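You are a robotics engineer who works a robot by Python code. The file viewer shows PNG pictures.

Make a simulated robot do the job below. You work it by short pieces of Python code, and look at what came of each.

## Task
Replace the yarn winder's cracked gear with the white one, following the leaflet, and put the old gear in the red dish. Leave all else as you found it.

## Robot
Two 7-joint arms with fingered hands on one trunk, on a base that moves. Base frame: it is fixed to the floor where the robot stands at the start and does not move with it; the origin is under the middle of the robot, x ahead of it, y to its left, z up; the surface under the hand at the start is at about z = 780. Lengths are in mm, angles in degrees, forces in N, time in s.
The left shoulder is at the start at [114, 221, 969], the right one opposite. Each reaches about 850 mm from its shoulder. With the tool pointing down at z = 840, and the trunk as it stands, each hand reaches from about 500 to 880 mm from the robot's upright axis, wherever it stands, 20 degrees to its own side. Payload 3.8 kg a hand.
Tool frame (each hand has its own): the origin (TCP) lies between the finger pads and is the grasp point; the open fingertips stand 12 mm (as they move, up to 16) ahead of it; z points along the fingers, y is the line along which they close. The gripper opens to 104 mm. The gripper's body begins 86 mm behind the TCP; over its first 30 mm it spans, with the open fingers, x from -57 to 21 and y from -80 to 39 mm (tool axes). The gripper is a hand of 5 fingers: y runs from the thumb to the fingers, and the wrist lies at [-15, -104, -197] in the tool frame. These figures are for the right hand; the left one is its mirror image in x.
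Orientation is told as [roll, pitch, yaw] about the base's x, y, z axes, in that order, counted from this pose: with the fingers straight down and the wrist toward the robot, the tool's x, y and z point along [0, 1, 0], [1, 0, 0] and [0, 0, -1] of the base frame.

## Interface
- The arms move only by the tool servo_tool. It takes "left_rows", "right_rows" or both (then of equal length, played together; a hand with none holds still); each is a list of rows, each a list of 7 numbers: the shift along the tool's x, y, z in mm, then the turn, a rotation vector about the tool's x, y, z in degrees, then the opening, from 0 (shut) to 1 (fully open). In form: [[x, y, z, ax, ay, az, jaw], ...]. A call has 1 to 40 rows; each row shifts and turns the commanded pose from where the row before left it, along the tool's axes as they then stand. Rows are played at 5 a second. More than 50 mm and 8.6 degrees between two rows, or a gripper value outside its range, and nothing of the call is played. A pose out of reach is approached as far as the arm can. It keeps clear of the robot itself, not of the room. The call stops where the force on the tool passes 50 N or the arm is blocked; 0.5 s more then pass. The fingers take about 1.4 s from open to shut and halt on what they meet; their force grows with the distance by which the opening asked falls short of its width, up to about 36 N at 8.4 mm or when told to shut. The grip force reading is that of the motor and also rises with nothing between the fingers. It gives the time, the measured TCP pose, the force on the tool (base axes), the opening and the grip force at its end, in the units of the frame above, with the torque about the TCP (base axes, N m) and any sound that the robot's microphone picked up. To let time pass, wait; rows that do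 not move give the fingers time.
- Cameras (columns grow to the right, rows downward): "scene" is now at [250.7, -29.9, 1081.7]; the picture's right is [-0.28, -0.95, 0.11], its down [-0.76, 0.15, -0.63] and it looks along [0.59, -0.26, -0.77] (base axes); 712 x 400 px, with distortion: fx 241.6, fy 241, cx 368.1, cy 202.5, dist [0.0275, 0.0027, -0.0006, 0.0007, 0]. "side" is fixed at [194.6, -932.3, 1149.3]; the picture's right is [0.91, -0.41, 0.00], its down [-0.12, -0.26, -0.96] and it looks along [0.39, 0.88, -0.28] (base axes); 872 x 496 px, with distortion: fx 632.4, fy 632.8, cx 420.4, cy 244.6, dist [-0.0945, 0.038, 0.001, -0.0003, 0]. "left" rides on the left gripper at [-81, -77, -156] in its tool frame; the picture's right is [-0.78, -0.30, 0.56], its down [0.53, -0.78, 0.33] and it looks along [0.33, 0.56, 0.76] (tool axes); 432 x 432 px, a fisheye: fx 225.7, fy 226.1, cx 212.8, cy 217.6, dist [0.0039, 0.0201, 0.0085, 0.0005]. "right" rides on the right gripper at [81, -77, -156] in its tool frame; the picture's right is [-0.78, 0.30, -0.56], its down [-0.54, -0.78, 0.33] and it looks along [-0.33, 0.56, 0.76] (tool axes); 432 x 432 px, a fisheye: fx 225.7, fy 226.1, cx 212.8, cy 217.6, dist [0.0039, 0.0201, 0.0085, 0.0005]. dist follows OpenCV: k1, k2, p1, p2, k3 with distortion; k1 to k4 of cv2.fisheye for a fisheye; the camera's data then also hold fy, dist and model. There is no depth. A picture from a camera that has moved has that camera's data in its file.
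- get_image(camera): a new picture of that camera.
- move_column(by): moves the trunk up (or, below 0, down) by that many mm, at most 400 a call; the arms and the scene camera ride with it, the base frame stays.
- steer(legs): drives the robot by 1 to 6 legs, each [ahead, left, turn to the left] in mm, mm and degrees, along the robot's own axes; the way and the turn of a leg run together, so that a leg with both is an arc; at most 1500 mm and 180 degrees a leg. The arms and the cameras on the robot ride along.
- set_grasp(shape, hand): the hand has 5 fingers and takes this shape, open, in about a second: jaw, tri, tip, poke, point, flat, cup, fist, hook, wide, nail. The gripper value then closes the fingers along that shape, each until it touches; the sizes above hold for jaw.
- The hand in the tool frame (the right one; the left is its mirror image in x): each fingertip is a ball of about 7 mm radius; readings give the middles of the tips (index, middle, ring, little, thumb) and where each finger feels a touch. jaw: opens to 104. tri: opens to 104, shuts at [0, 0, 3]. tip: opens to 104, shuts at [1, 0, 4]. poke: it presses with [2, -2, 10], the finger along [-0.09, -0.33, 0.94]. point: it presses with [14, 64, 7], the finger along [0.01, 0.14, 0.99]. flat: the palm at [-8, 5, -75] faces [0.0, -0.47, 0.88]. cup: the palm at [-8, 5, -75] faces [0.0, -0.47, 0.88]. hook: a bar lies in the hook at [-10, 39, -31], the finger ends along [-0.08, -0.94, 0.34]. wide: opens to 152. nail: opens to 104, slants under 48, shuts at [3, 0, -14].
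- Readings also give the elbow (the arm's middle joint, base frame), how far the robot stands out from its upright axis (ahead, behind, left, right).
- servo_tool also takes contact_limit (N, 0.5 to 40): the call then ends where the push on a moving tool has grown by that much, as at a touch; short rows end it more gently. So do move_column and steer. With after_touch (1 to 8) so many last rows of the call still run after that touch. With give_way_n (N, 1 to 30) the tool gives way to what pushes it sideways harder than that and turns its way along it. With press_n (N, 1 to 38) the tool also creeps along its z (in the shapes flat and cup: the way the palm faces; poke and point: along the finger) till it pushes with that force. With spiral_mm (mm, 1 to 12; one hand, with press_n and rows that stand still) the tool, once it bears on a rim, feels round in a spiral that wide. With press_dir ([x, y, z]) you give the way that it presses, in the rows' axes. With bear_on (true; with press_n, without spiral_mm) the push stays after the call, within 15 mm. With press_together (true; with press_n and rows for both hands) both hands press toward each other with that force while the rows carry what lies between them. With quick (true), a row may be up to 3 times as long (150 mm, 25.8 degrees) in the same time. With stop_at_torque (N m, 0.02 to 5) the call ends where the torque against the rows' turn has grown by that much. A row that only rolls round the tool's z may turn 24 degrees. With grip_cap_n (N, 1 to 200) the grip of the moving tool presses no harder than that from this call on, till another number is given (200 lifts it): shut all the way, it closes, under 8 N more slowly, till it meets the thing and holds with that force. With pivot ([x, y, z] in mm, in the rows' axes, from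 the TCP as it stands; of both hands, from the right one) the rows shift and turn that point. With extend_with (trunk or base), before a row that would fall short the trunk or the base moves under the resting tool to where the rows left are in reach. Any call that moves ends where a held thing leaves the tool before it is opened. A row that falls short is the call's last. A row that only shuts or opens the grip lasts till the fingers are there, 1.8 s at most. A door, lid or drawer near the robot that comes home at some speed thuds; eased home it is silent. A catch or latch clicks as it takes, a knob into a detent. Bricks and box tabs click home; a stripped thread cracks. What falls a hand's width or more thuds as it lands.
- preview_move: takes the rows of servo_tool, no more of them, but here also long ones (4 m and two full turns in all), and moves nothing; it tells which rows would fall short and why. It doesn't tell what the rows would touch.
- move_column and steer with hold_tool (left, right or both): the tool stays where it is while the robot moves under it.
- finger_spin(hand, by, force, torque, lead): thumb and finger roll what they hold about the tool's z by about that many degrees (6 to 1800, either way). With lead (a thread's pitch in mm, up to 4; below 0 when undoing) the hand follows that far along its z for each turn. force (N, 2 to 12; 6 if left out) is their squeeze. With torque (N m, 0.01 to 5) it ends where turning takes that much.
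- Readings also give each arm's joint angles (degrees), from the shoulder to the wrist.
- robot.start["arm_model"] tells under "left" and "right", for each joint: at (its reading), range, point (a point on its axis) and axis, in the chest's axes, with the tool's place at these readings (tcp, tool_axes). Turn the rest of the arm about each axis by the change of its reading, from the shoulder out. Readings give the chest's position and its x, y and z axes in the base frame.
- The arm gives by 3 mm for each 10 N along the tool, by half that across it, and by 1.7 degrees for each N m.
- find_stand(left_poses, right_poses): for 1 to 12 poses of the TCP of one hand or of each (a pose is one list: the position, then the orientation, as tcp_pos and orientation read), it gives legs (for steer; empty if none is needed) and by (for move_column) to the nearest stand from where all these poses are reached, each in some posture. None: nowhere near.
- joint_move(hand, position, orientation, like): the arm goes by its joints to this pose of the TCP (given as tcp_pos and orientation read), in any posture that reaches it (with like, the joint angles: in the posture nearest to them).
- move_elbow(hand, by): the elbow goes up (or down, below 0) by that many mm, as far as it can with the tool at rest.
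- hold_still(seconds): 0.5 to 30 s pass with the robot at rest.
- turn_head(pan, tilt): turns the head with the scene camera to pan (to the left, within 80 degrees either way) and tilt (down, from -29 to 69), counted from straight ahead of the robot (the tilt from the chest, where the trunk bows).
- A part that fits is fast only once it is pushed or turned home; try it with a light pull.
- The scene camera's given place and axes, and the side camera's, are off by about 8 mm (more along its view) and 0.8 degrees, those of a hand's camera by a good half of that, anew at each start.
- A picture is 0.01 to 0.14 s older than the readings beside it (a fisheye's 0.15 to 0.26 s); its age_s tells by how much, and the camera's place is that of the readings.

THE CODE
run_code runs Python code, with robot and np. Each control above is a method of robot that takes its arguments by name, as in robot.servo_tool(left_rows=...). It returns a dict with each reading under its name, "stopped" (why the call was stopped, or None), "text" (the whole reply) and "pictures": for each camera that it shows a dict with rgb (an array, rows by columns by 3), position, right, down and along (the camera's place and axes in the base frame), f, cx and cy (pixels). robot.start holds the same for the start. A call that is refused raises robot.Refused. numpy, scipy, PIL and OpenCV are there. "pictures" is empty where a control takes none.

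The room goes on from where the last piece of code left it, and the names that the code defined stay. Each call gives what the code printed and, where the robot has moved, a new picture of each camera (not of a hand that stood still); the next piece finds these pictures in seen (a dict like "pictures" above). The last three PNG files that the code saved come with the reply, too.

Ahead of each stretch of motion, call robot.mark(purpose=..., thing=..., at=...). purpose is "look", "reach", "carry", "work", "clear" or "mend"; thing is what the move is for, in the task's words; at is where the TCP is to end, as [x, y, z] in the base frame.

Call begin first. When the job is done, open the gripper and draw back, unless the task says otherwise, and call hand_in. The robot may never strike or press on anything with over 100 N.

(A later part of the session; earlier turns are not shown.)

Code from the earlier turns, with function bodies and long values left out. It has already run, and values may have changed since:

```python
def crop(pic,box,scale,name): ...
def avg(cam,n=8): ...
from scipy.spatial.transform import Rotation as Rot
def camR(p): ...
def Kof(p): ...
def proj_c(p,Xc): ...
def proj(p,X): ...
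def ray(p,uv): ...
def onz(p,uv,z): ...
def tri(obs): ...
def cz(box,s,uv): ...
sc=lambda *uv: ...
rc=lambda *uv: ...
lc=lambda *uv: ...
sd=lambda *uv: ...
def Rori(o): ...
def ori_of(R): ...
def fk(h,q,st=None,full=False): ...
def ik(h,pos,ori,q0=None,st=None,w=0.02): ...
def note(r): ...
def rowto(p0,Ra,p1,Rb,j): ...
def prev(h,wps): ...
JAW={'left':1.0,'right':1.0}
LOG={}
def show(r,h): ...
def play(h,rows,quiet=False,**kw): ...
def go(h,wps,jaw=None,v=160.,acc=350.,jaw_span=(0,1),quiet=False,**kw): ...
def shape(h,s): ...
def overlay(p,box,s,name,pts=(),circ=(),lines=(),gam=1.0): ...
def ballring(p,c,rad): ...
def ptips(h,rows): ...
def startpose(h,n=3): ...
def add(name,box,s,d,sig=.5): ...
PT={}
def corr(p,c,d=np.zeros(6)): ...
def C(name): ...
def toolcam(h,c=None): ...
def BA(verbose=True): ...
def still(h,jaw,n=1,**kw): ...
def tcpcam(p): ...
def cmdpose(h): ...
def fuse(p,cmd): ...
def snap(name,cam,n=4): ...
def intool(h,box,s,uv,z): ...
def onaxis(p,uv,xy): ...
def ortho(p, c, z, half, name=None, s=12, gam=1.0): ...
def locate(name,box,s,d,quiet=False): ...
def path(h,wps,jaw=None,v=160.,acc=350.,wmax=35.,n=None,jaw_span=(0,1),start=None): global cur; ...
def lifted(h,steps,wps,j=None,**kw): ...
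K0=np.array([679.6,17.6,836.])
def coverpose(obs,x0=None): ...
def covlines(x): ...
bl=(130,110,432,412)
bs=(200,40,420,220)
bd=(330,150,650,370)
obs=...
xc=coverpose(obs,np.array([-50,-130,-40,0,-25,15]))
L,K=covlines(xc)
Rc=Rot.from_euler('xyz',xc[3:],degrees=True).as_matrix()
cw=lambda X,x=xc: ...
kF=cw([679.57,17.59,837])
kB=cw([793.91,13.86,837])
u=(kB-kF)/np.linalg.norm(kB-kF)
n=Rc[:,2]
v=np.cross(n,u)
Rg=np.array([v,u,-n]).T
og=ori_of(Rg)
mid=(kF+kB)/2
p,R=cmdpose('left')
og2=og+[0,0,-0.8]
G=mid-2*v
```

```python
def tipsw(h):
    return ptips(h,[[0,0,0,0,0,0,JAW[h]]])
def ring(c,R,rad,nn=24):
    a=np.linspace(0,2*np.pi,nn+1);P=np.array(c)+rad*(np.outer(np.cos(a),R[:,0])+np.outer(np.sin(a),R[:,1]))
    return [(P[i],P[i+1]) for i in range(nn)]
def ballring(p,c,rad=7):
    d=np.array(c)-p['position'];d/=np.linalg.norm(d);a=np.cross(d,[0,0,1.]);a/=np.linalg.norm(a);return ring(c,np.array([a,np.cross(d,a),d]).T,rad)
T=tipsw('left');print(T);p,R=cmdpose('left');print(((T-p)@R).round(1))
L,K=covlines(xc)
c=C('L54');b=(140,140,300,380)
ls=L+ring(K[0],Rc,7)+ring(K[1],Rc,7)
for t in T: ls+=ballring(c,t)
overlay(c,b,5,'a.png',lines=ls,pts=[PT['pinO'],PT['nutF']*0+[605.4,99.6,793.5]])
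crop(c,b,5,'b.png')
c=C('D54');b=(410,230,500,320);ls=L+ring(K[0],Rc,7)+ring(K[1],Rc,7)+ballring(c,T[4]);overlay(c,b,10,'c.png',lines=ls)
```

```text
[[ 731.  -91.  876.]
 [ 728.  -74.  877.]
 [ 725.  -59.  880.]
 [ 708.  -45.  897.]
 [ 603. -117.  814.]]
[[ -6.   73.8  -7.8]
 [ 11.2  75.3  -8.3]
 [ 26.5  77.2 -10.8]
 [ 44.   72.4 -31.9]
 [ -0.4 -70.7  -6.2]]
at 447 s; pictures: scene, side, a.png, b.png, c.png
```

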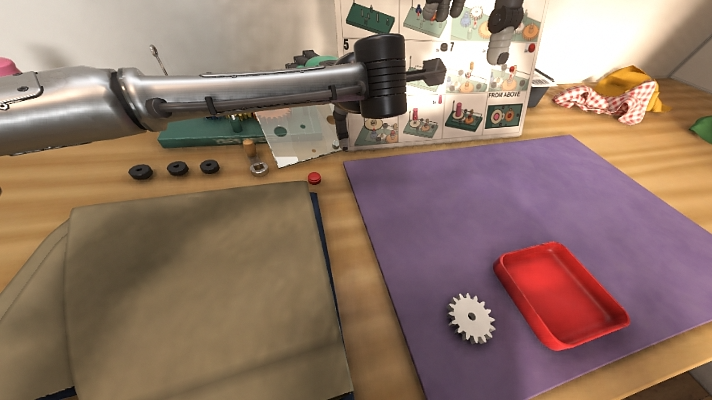

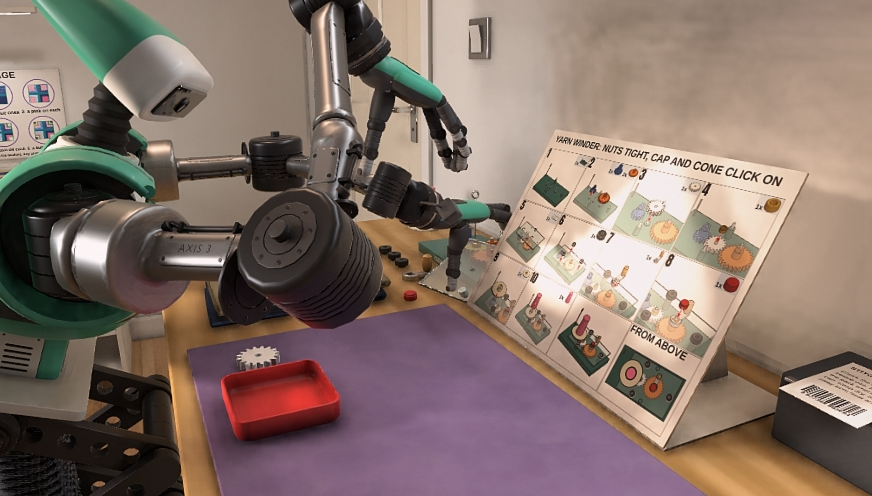

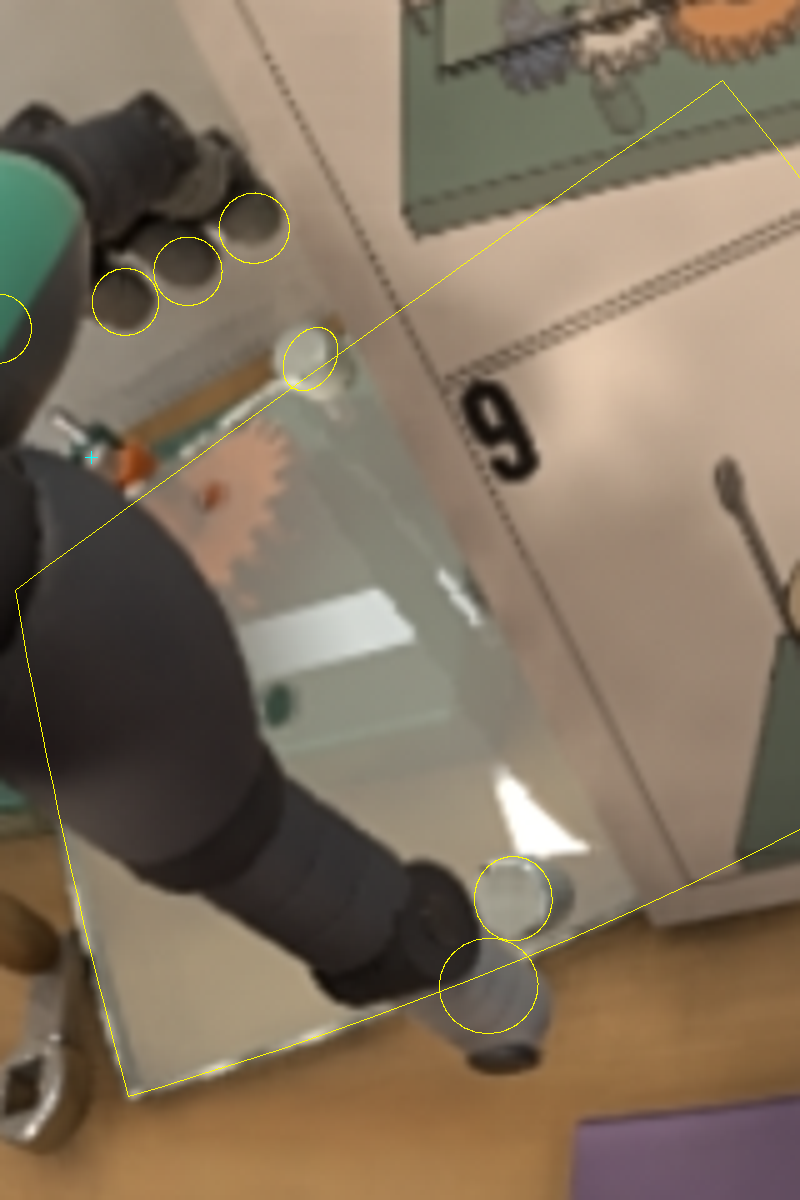

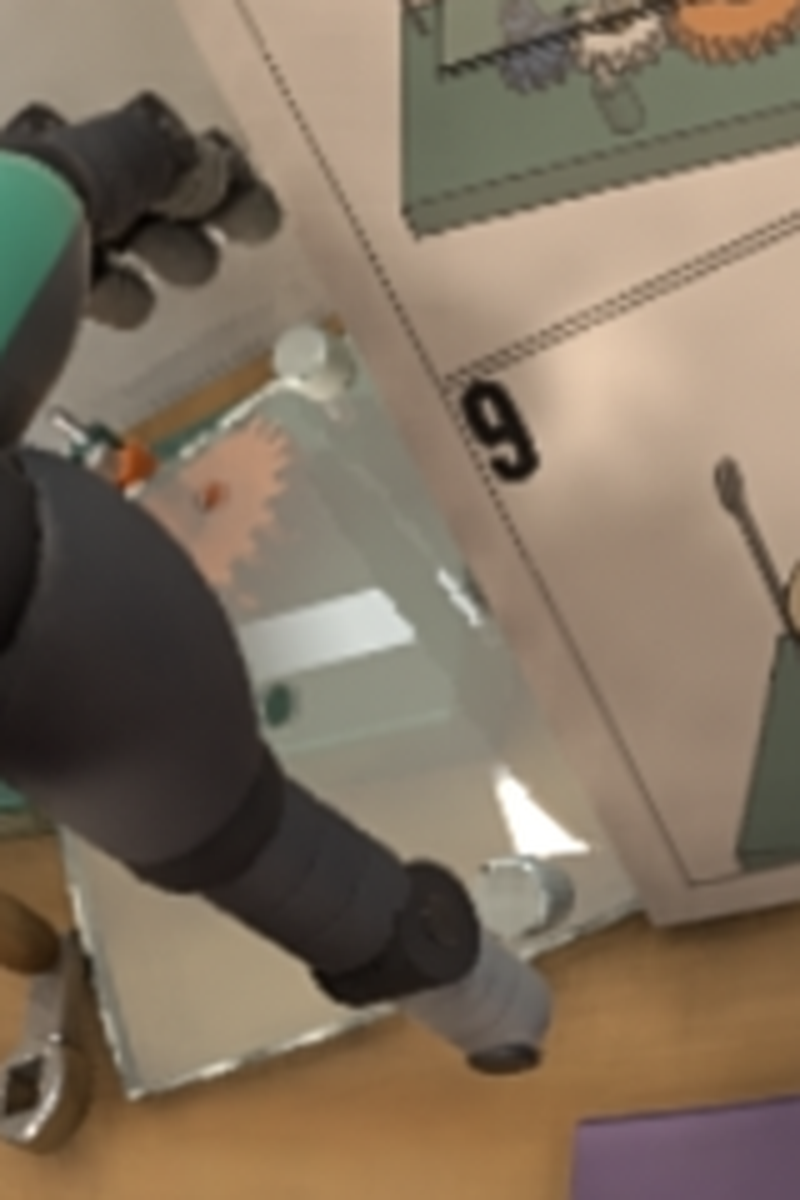

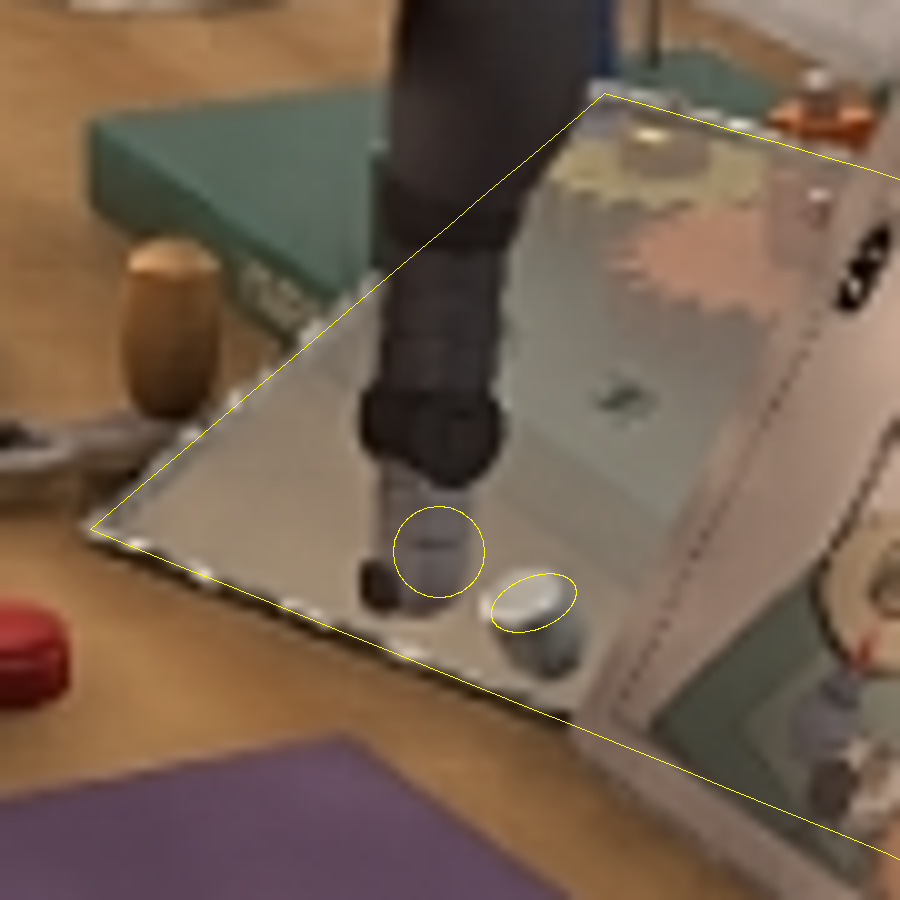

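```python
G2=G-4.2*n-2*u+0.5*v;og3=np.array([-0.4,-22.6,14.2])
r=go('left',[(G2,og3)],jaw=0.96,v=22,jaw_span=(0,.3),contact_limit=3)
snap('L55','left',6);snap('D55','side',4);snap('S55','scene',4)
crop(LOG['L55'],(140,140,300,380),5,'a.png');crop(LOG['D55'],(410,230,500,320),10,'b.png');crop(LOG['S55'],(310,110,370,170),12,'c.png')
```

```text
stopped: None | t 448.6
left pos [677.2, -97.5, 815.3] ori [-0.4, -22.5, 13.9] F [0.4, -0.4, 0.4] M [0.02, -0.01, -0.05] w 146.1 ff 0.0
  tips [[-5.9, 79.9, -11.7], [11.8, 80.2, -10.6], [28.2, 81.1, -14.0], [45.5, 73.8, -33.0], [-0.7, -81.1, -13.2]] q [111.0, -0.2, -91.7, 77.5, 30.3, -90.2, 92.6]
  > left joints allow a turn about the tool's z of: [140.0, -40.0]
L55 cmd [675.4  -98.15 815.6 ] [ -0.4  -22.61  14.19] cam-says [675.67 -97.57 813.47]
at 449 s; pictures: scene, left, side, a.png, b.png, c.png
```

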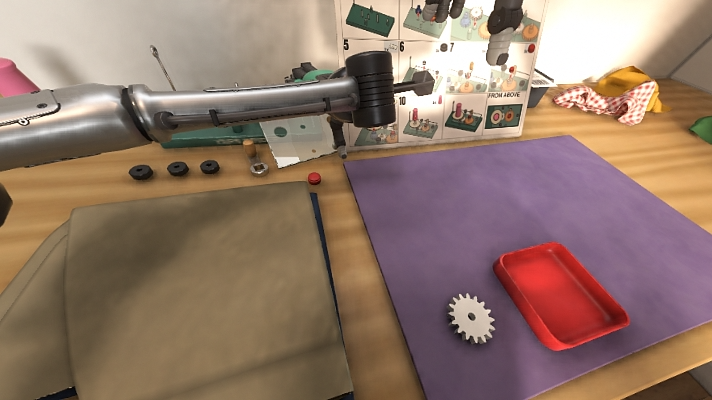

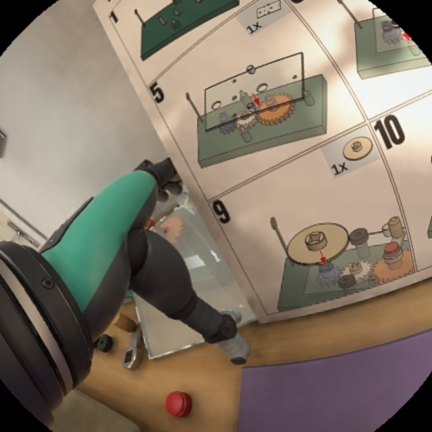

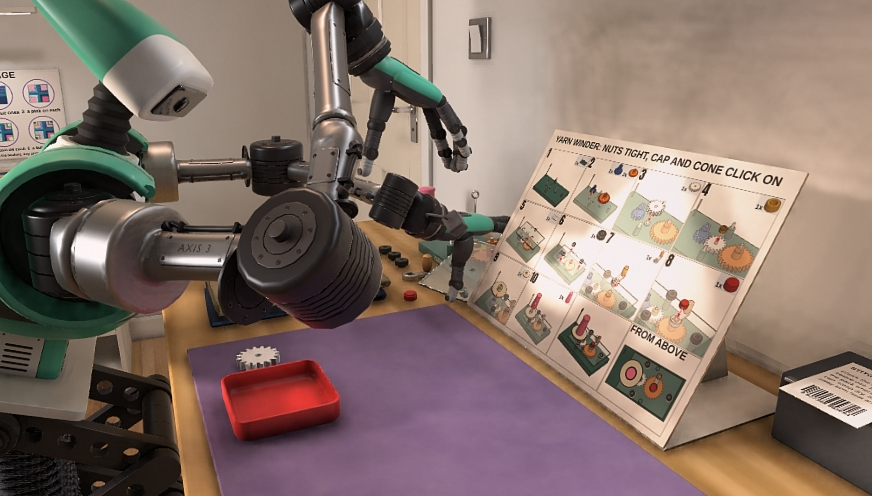

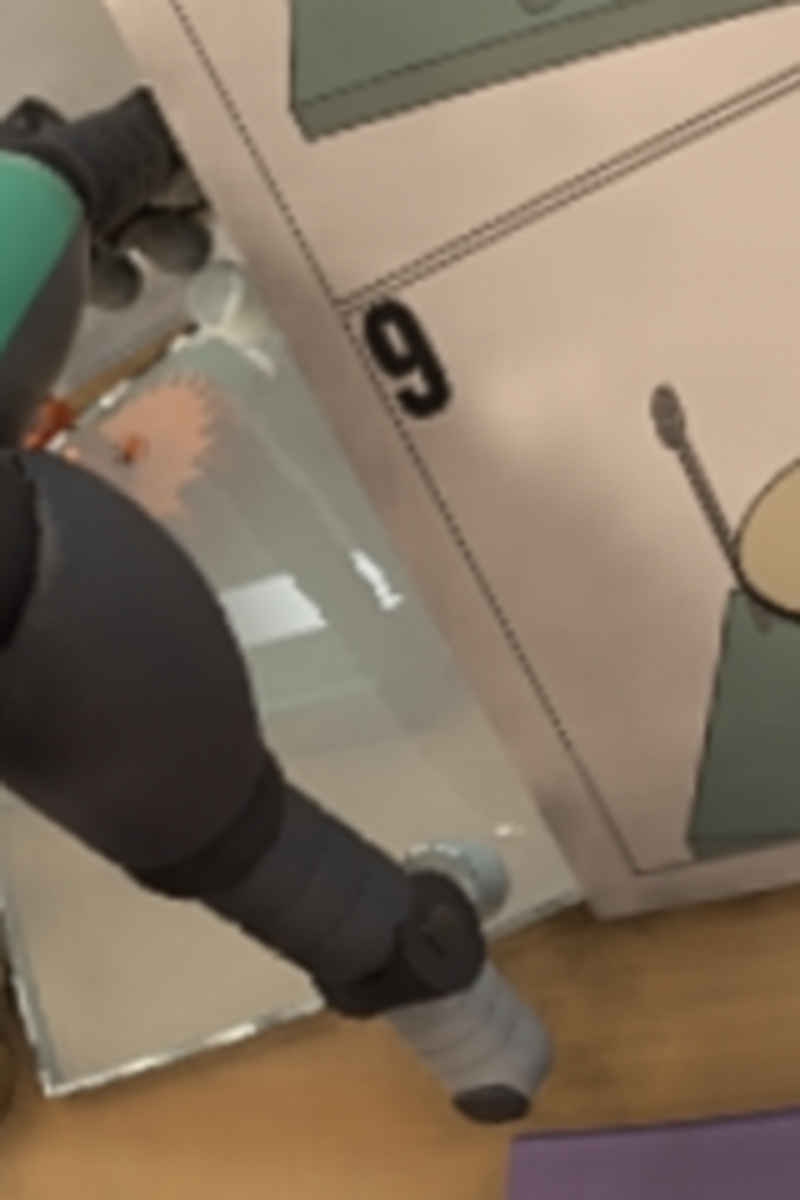

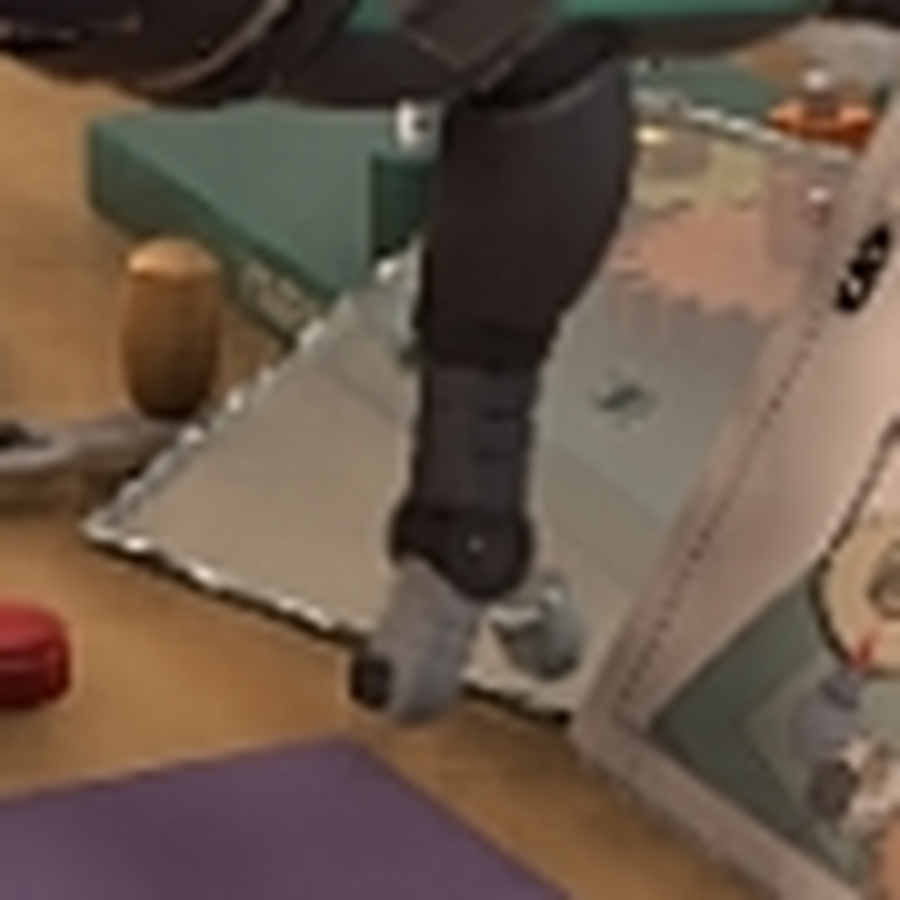

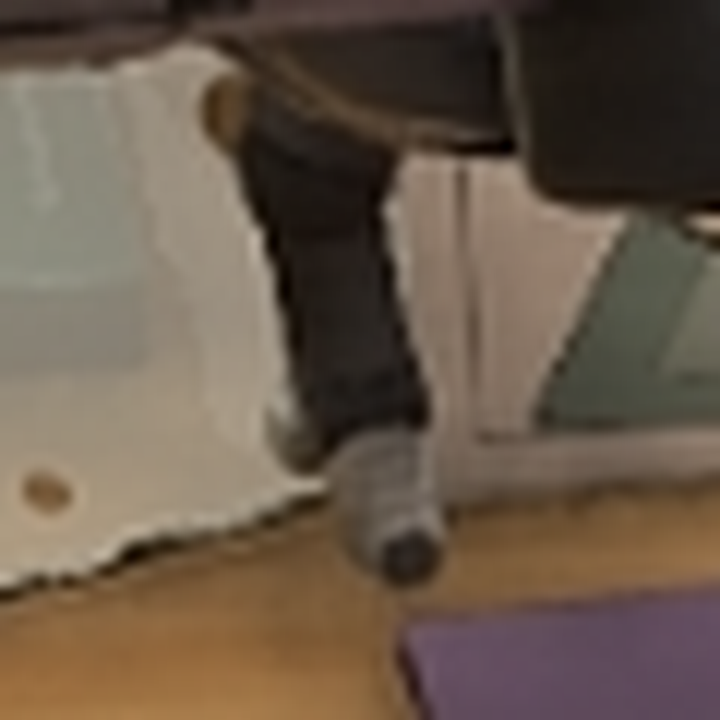

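```python
print(tipsw('left'))
r=play('left',[[0,0,0,0,0,0,.91],[0,0,0,0,0,0,.87],[0,0,0,0,0,0,.82],[0,0,0,0,0,0,.82]],grip_cap_n=10)
snap('L56','left',6);snap('D56','side',4);snap('S56','scene',4)
crop(LOG['L56'],(140,140,300,380),5,'a.png');crop(LOG['D56'],(410,230,500,320),10,'b.png');crop(LOG['S56'],(310,110,370,170),12,'c.png')
```

```text
[[ 744.  -87.  857.]
 [ 741.  -70.  856.]
 [ 736.  -54.  859.]
 [ 717.  -41.  874.]
 [ 598. -118.  796.]]
stopped: None | t 451.1
left pos [675.6, -98.5, 816.6] ori [-0.4, -23.0, 13.9] F [0.4, -0.3, 3.0] M [0.15, -0.23, 0.06] w 127.5 ff 5.2
  tips [[-5.5, 70.2, -4.2], [11.3, 72.2, -4.0], [26.8, 71.0, -5.0], [43.7, 64.5, -22.8], [-0.3, -69.9, -4.0]] q [111.1, -0.2, -91.8, 77.6, 30.0, -90.3, 92.8]
  > left_mean force: [0.13, -0.05, 0.33]
  > left_touch: [[-5.6, 67.7, 1.6], [11.1, 68.5, 0.6], [27.1, 67.9, -0.1], -, [1.0, -63.2, -9.0]]
  > right_mean force: [-0.04, -0.08, 0.0]
  > left joints allow a turn about the tool's z of: [140.0, -40.0]
L56 cmd [675.25 -98.15 815.55] [ -0.39 -22.61  14.19] cam-says [675.9  -98.57 817.33]
at 451 s; pictures: scene, left, side, a.png, b.png, c.png
```

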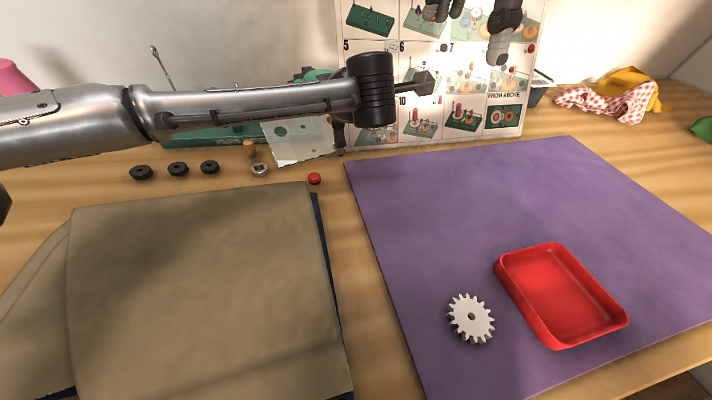

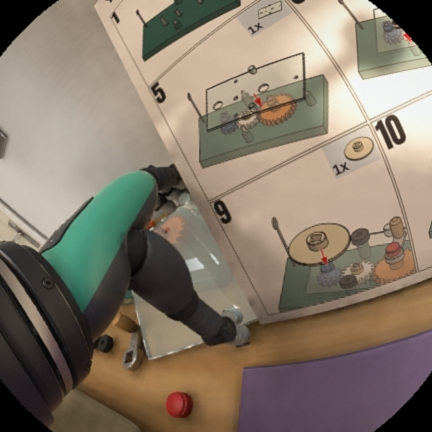

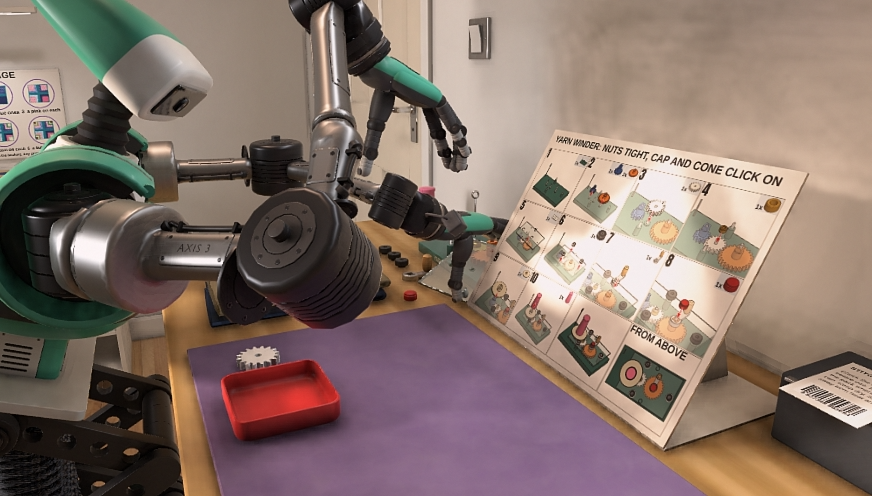

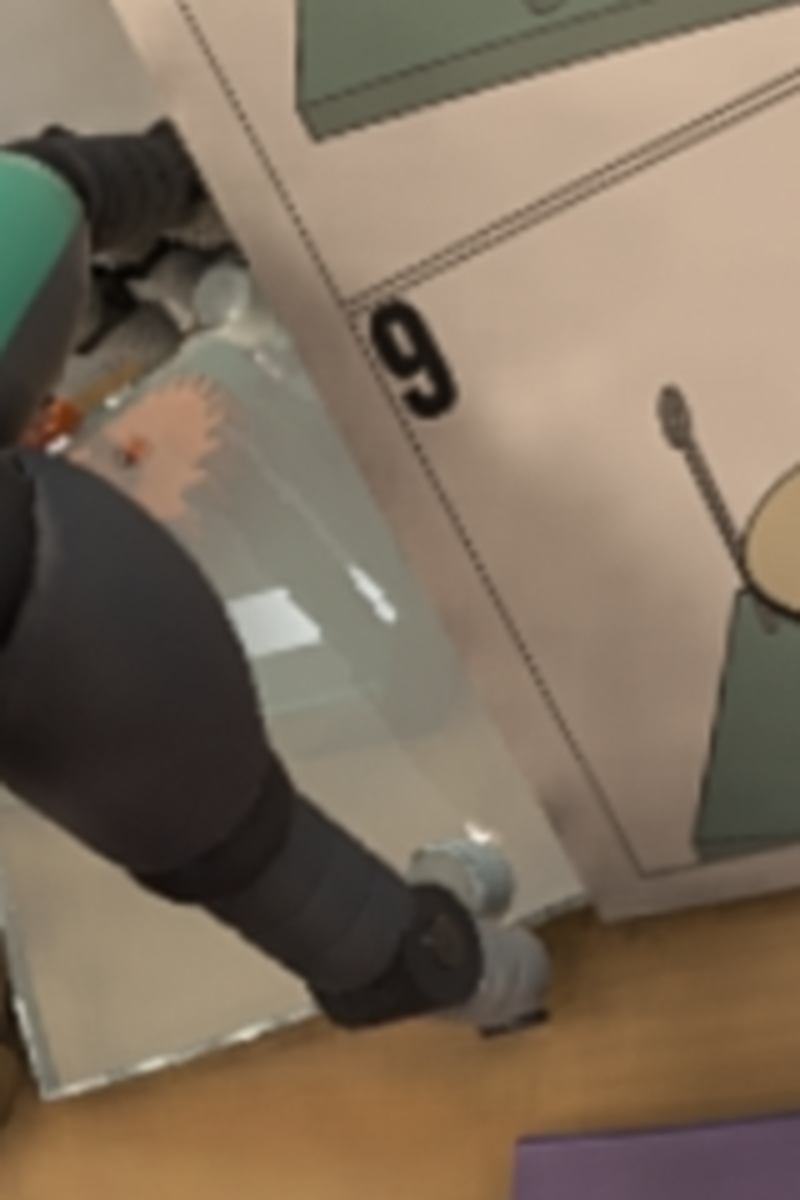

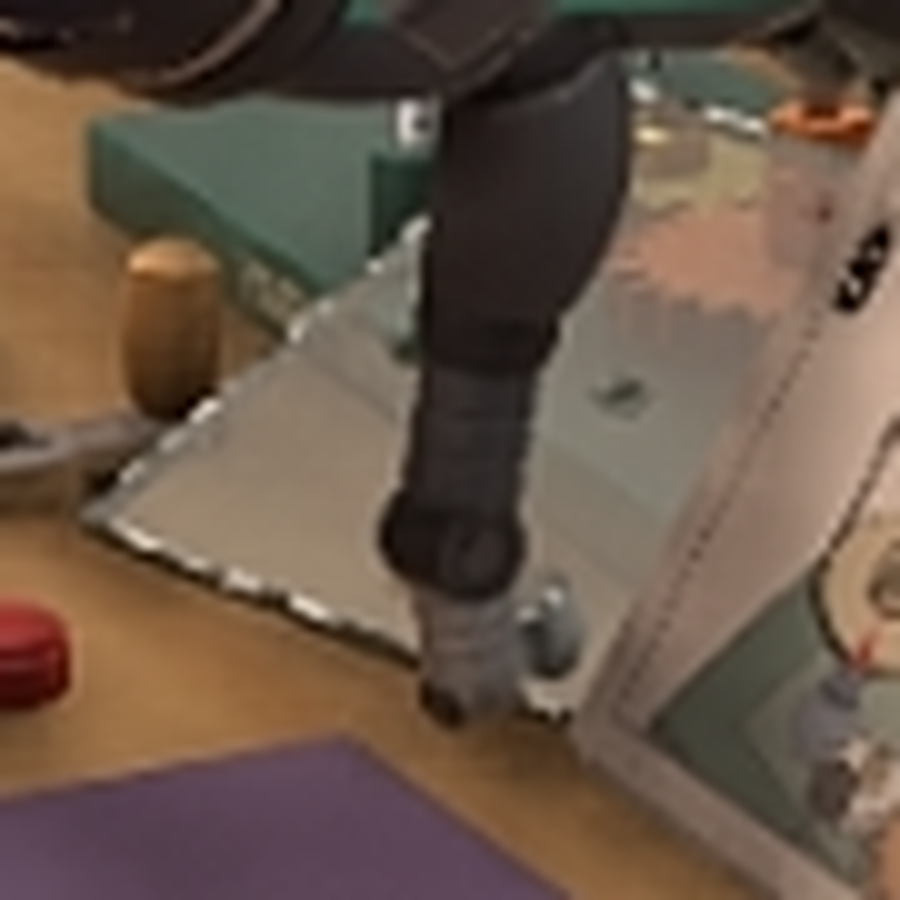

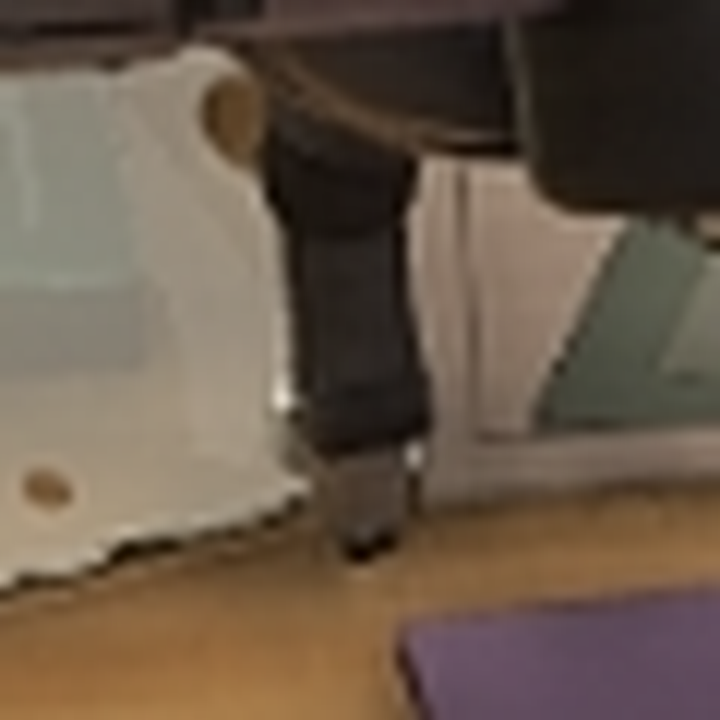

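```python
p,R=cmdpose('left')
r=go('left',[(p+2.6*n,[-0.4,-24.8,14.2])],jaw=0.82,v=10,quiet=True)
r=play('left',[[0,0,0,0,0,0,.78],[0,0,0,0,0,0,.78]],grip_cap_n=10)
snap('L57','left',6);snap('D57','side',4)
crop(LOG['L57'],(140,140,300,380),5,'a.png');crop(LOG['D57'],(410,230,500,320),10,'b.png')
```

```text
stopped: None | t 453.1
left pos [674.6, -98.6, 818.6] ori [-0.5, -25.2, 14.3] F [-0.2, 0.7, 0.9] M [0.04, -0.1, 0.0] w 120.7 ff 9.3
  tips [[-6.0, 66.3, -1.3], [11.9, 70.3, -1.6], [26.4, 63.7, -1.1], [43.1, 60.5, -21.3], [0.3, -66.1, -1.8]] q [111.2, -0.6, -92.7, 78.3, 28.2, -91.0, 94.0]
  > left_mean force: [-0.46, 0.31, 0.16]
  > left_touch: [[-2.4, 62.7, -6.5], [9.4, 66.6, -1.8], [30.8, 67.0, 5.3], -, [1.1, -60.2, -6.9]]
  > right_mean force: [-0.06, -0.13, -0.12]
  > left joints allow a turn about the tool's z of: [140.0, -50.0]
L57 cmd [674.4  -98.25 818.  ] [ -0.42 -24.8   14.18] cam-says [ 675.49 -100.04  816.69]
at 453 s; pictures: scene, left, side, a.png, b.png
```

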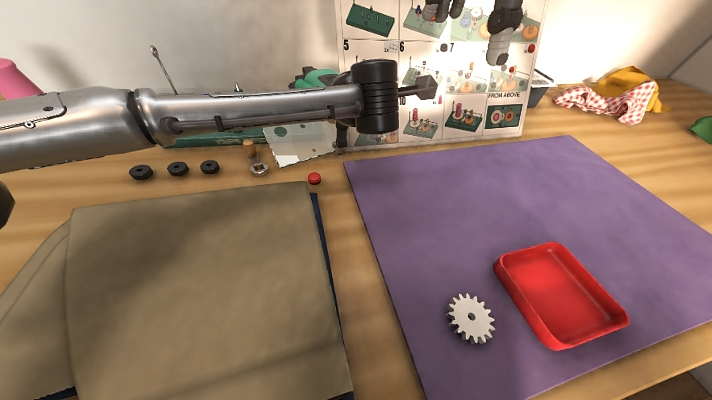

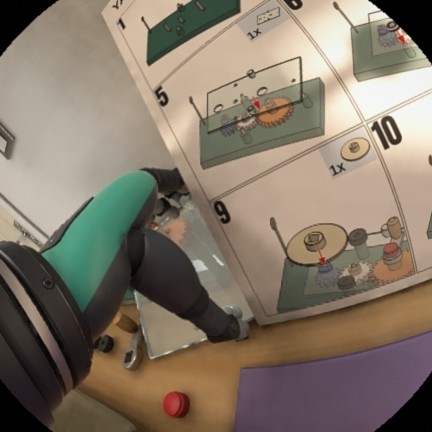

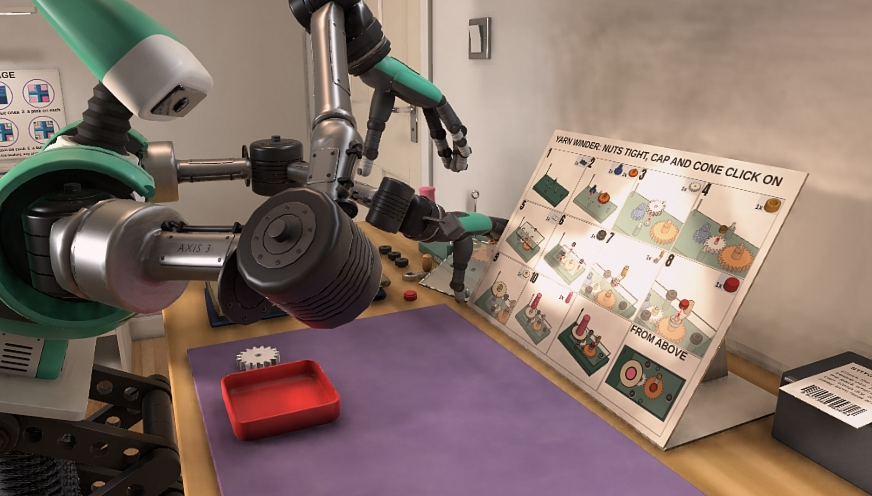

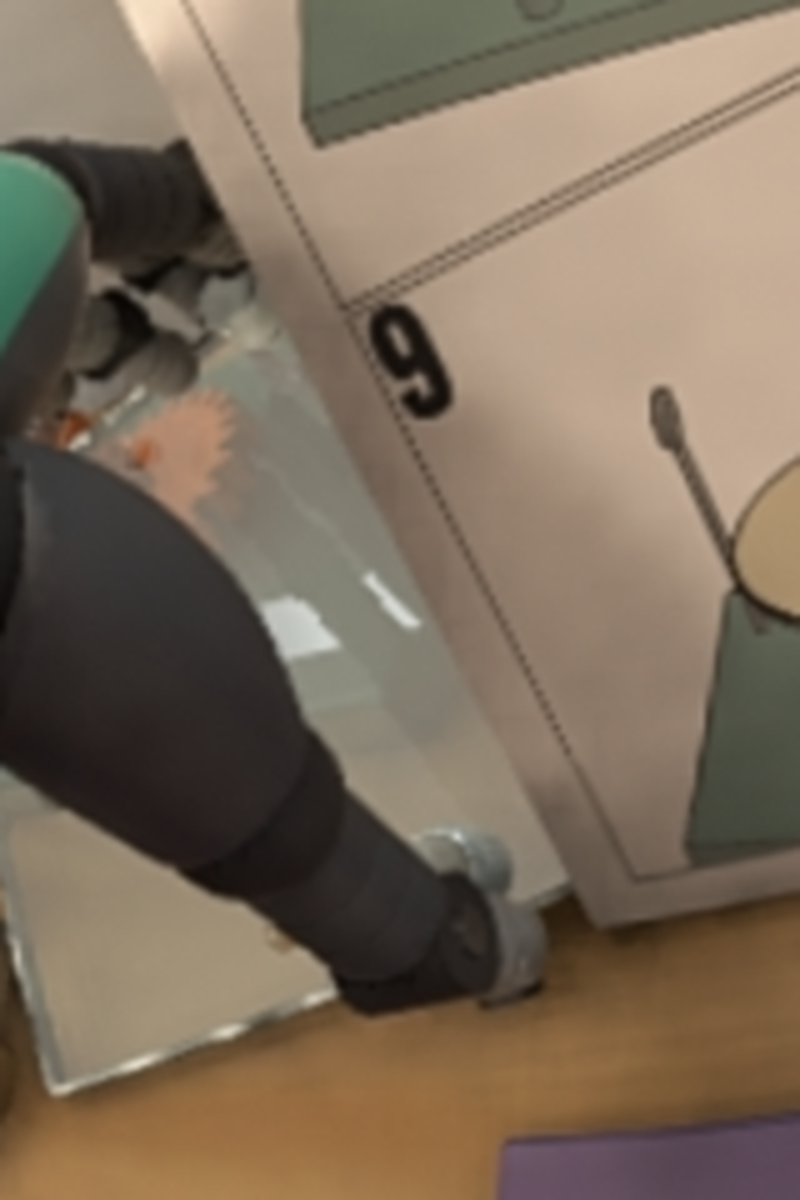

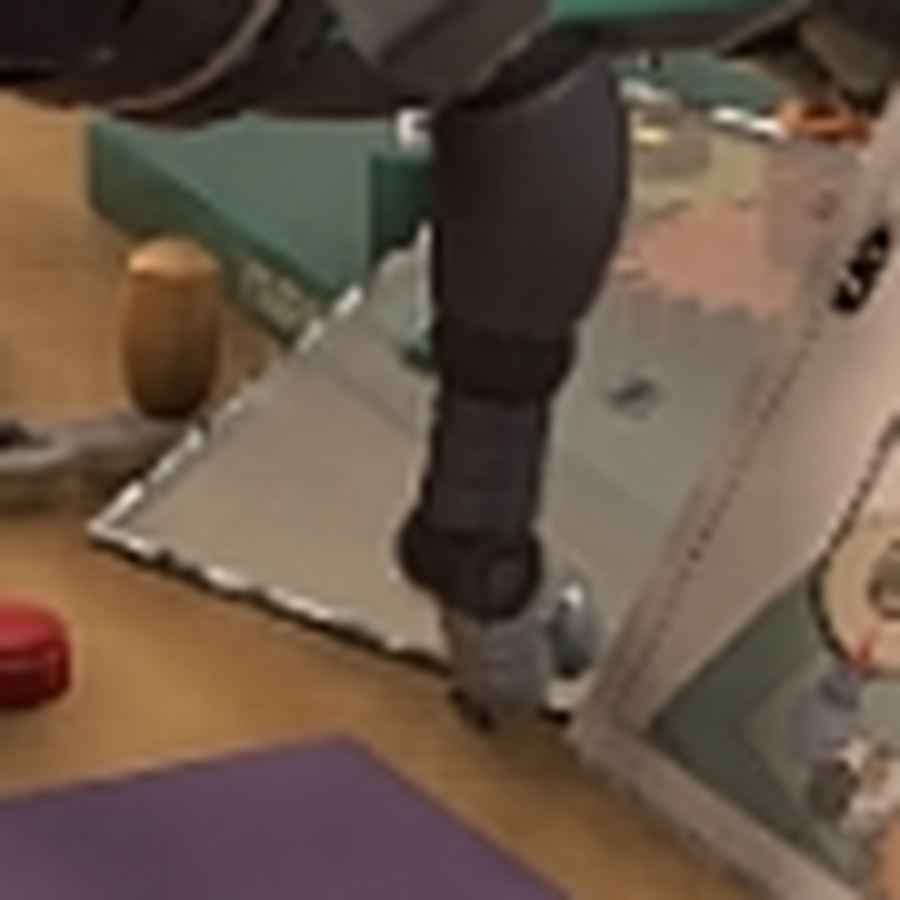

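```python
p,R=cmdpose('left');e=np.array([0,-63,11.]);PE=p+R@e;print(PE)
def edgepose(d,o): return (PE+np.array(d,float)-Rori(o)@e,np.array(o,float))
w=[edgepose([1,3,0.5],[-0.4,-29,14.2]),edgepose([4,7,5],[-0.4,-31,14.2])]
w2=[edgepose([24,14,38],[-0.4,-31,14.2]),edgepose([38,30,68],[-0.4,-28,14.2]),edgepose([30,110,90],[0,-15,8])]
print(w,w2);print(prev('left',w+w2))
r=go('left',w,v=14,contact_limit=4)
r=robot.hold_still(seconds=1.0);note(r);show(r,'left')
snap('L58','left',6);snap('D58','side',4);snap('S58','scene',4)
crop(LOG['L58'],(140,140,300,380),5,'a.png');crop(LOG['D58'],(410,230,500,320),10,'b.png')
```

```text
[ 623.45 -111.2   781.59]
[(array([672.68, -95.92, 822.25]), array([ -0.4, -29. ,  14.2])), (array([674.29, -92.27, 828.46]), array([ -0.4, -31. ,  14.2]))] [(array([694.29, -85.27, 861.46]), array([ -0.4, -31. ,  14.2])), (array([710.35, -68.75, 888.87]), array([ -0.4, -28. ,  14.2])), (array([710.89,   6.87, 898.52]), array([  0., -15.,   8.]))]
every row is in reach
left fingertips at the last pose, as now bent (base frame): [[775.0, 10.0, 918.0], [777.0, 28.0, 919.0], [767.0, 42.0, 916.0], [757.0, 57.0, 934.0], [647.0, -2.0, 883.0]]
stopped: None | t 454.6
left pos [674.6, -93.0, 827.7] ori [-0.5, -30.8, 14.2] F [0.7, -0.9, -1.7] M [0.0, 0.0, 0.02] w 120.1 ff 6.6
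  tips [[-7.2, 65.7, -2.9], [11.9, 70.5, -1.2], [27.2, 62.1, -1.9], [43.3, 58.8, -20.5], [0.2, -66.2, -3.3]] q [111.9, 0.6, -94.8, 81.8, 23.6, -92.7, 96.7]
  > left_touch: [[-1.3, 63.1, -3.7], [9.1, 65.9, -0.7], -, -, [0.1, -59.9, -7.0]]
  > left joints allow a turn about the tool's z of: [160.0, -50.0]
stopped: None | t 455.6
left pos [675.0, -92.7, 827.4] ori [-0.6, -30.7, 14.2] F [-0.4, -0.6, -0.7] M [0.01, 0.03, 0.01] w 120.7 ff 8.8
  tips [[-6.0, 66.6, -1.8], [11.2, 70.4, -2.3], [27.2, 62.1, -1.9], [43.3, 58.8, -20.5], [0.2, -65.9, -1.9]] q [111.8, 0.7, -94.8, 81.9, 23.6, -92.8, 96.7]
  > left_mean force: [-0.1, 0.02, -1.51]
  > left_touch: [[-2.2, 64.3, -4.1], [9.5, 66.9, -2.2], -, -, [1.5, -59.8, -6.8]]
  > right_mean force: [-0.14, 0.28, 0.22]
L58 cmd [674.1  -92.35 828.55] [ -0.38 -31.    14.21] cam-says [673.5  -93.64 827.77]
at 456 s; pictures: scene, left, side, a.png, b.png
```

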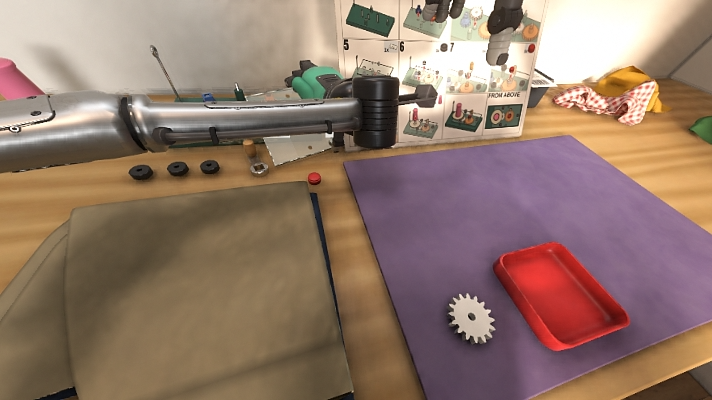

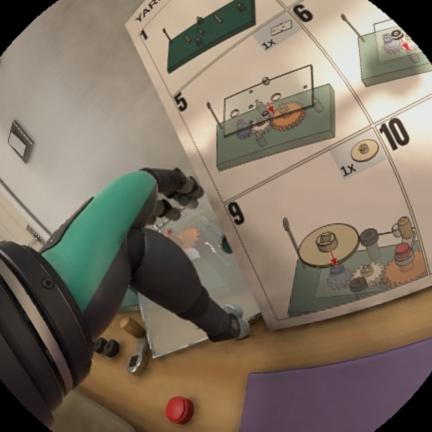

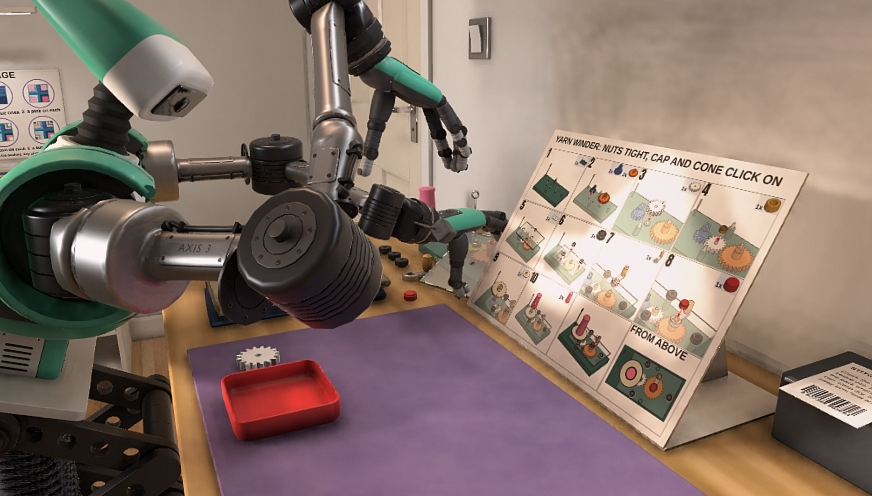

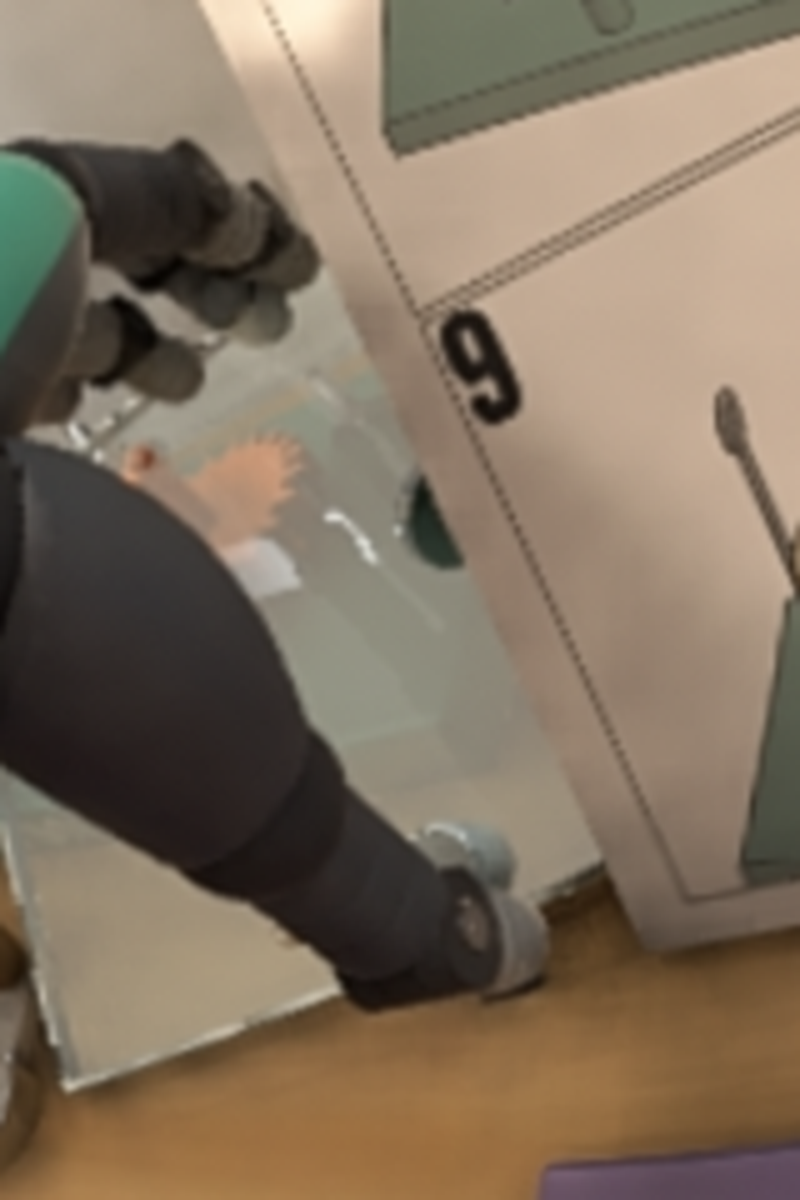

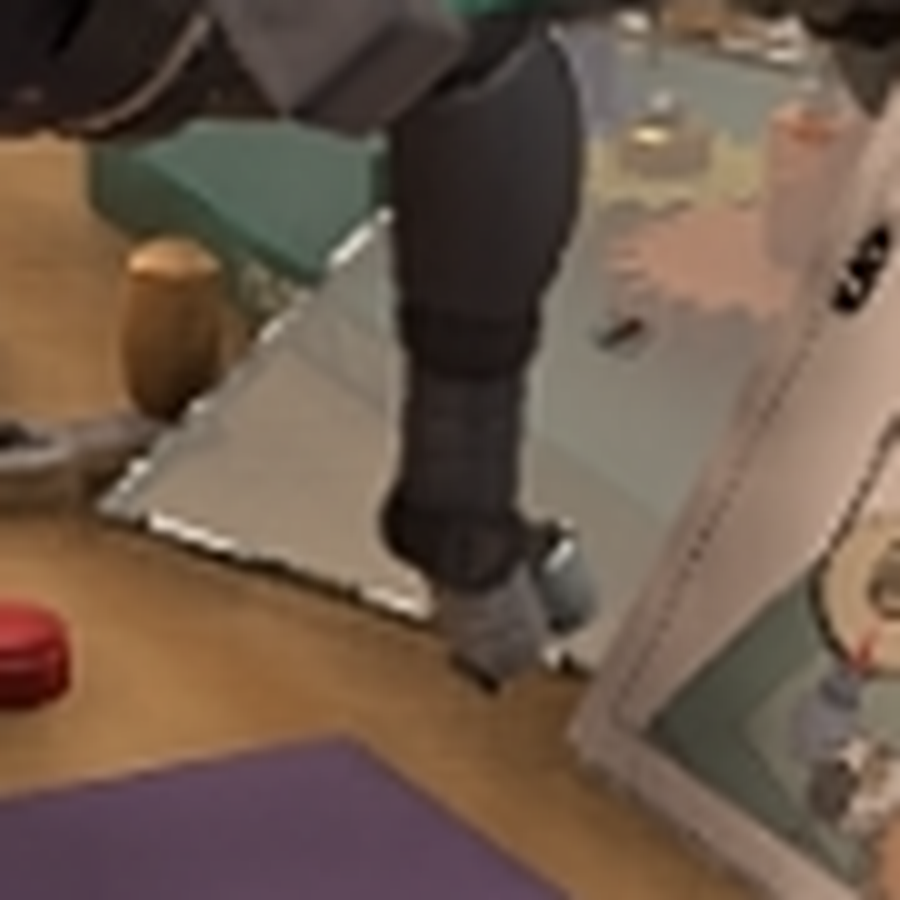

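```python
r=go('left',[edgepose([24,13,38],[-0.4,-31,14.2])],v=25,contact_limit=4)
snap('L59','left',6);snap('D59','side',4);snap('S59','scene',4)
crop(LOG['L59'],(140,140,300,380),5,'a.png');crop(LOG['D59'],(400,200,520,320),8,'b.png')
```

```text
stopped: None | t 457.9
left pos [694.3, -86.1, 860.5] ori [-0.6, -30.7, 14.2] F [0.1, 0.5, -1.2] M [-0.03, 0.01, 0.02] w 119.6 ff 4.4
  tips [[-6.4, 66.7, -1.8], [11.5, 71.2, -1.0], [27.2, 62.1, -1.9], [43.3, 58.8, -20.5], [-0.6, -66.3, -2.9]] q [114.8, 1.1, -92.7, 78.8, 26.1, -90.4, 92.8]
  > left_touch: [[-2.1, 63.8, -4.0], [9.0, 66.1, -1.0], -, -, [0.1, -60.3, -6.6]]
  > left joints allow a turn about the tool's z of: [140.0, -30.0]
L59 cmd [694.6  -86.25 861.45] [ -0.38 -30.99  14.22] cam-says [694.72 -86.13 859.77]
at 458 s; pictures: scene, left, side, a.png, b.png
```

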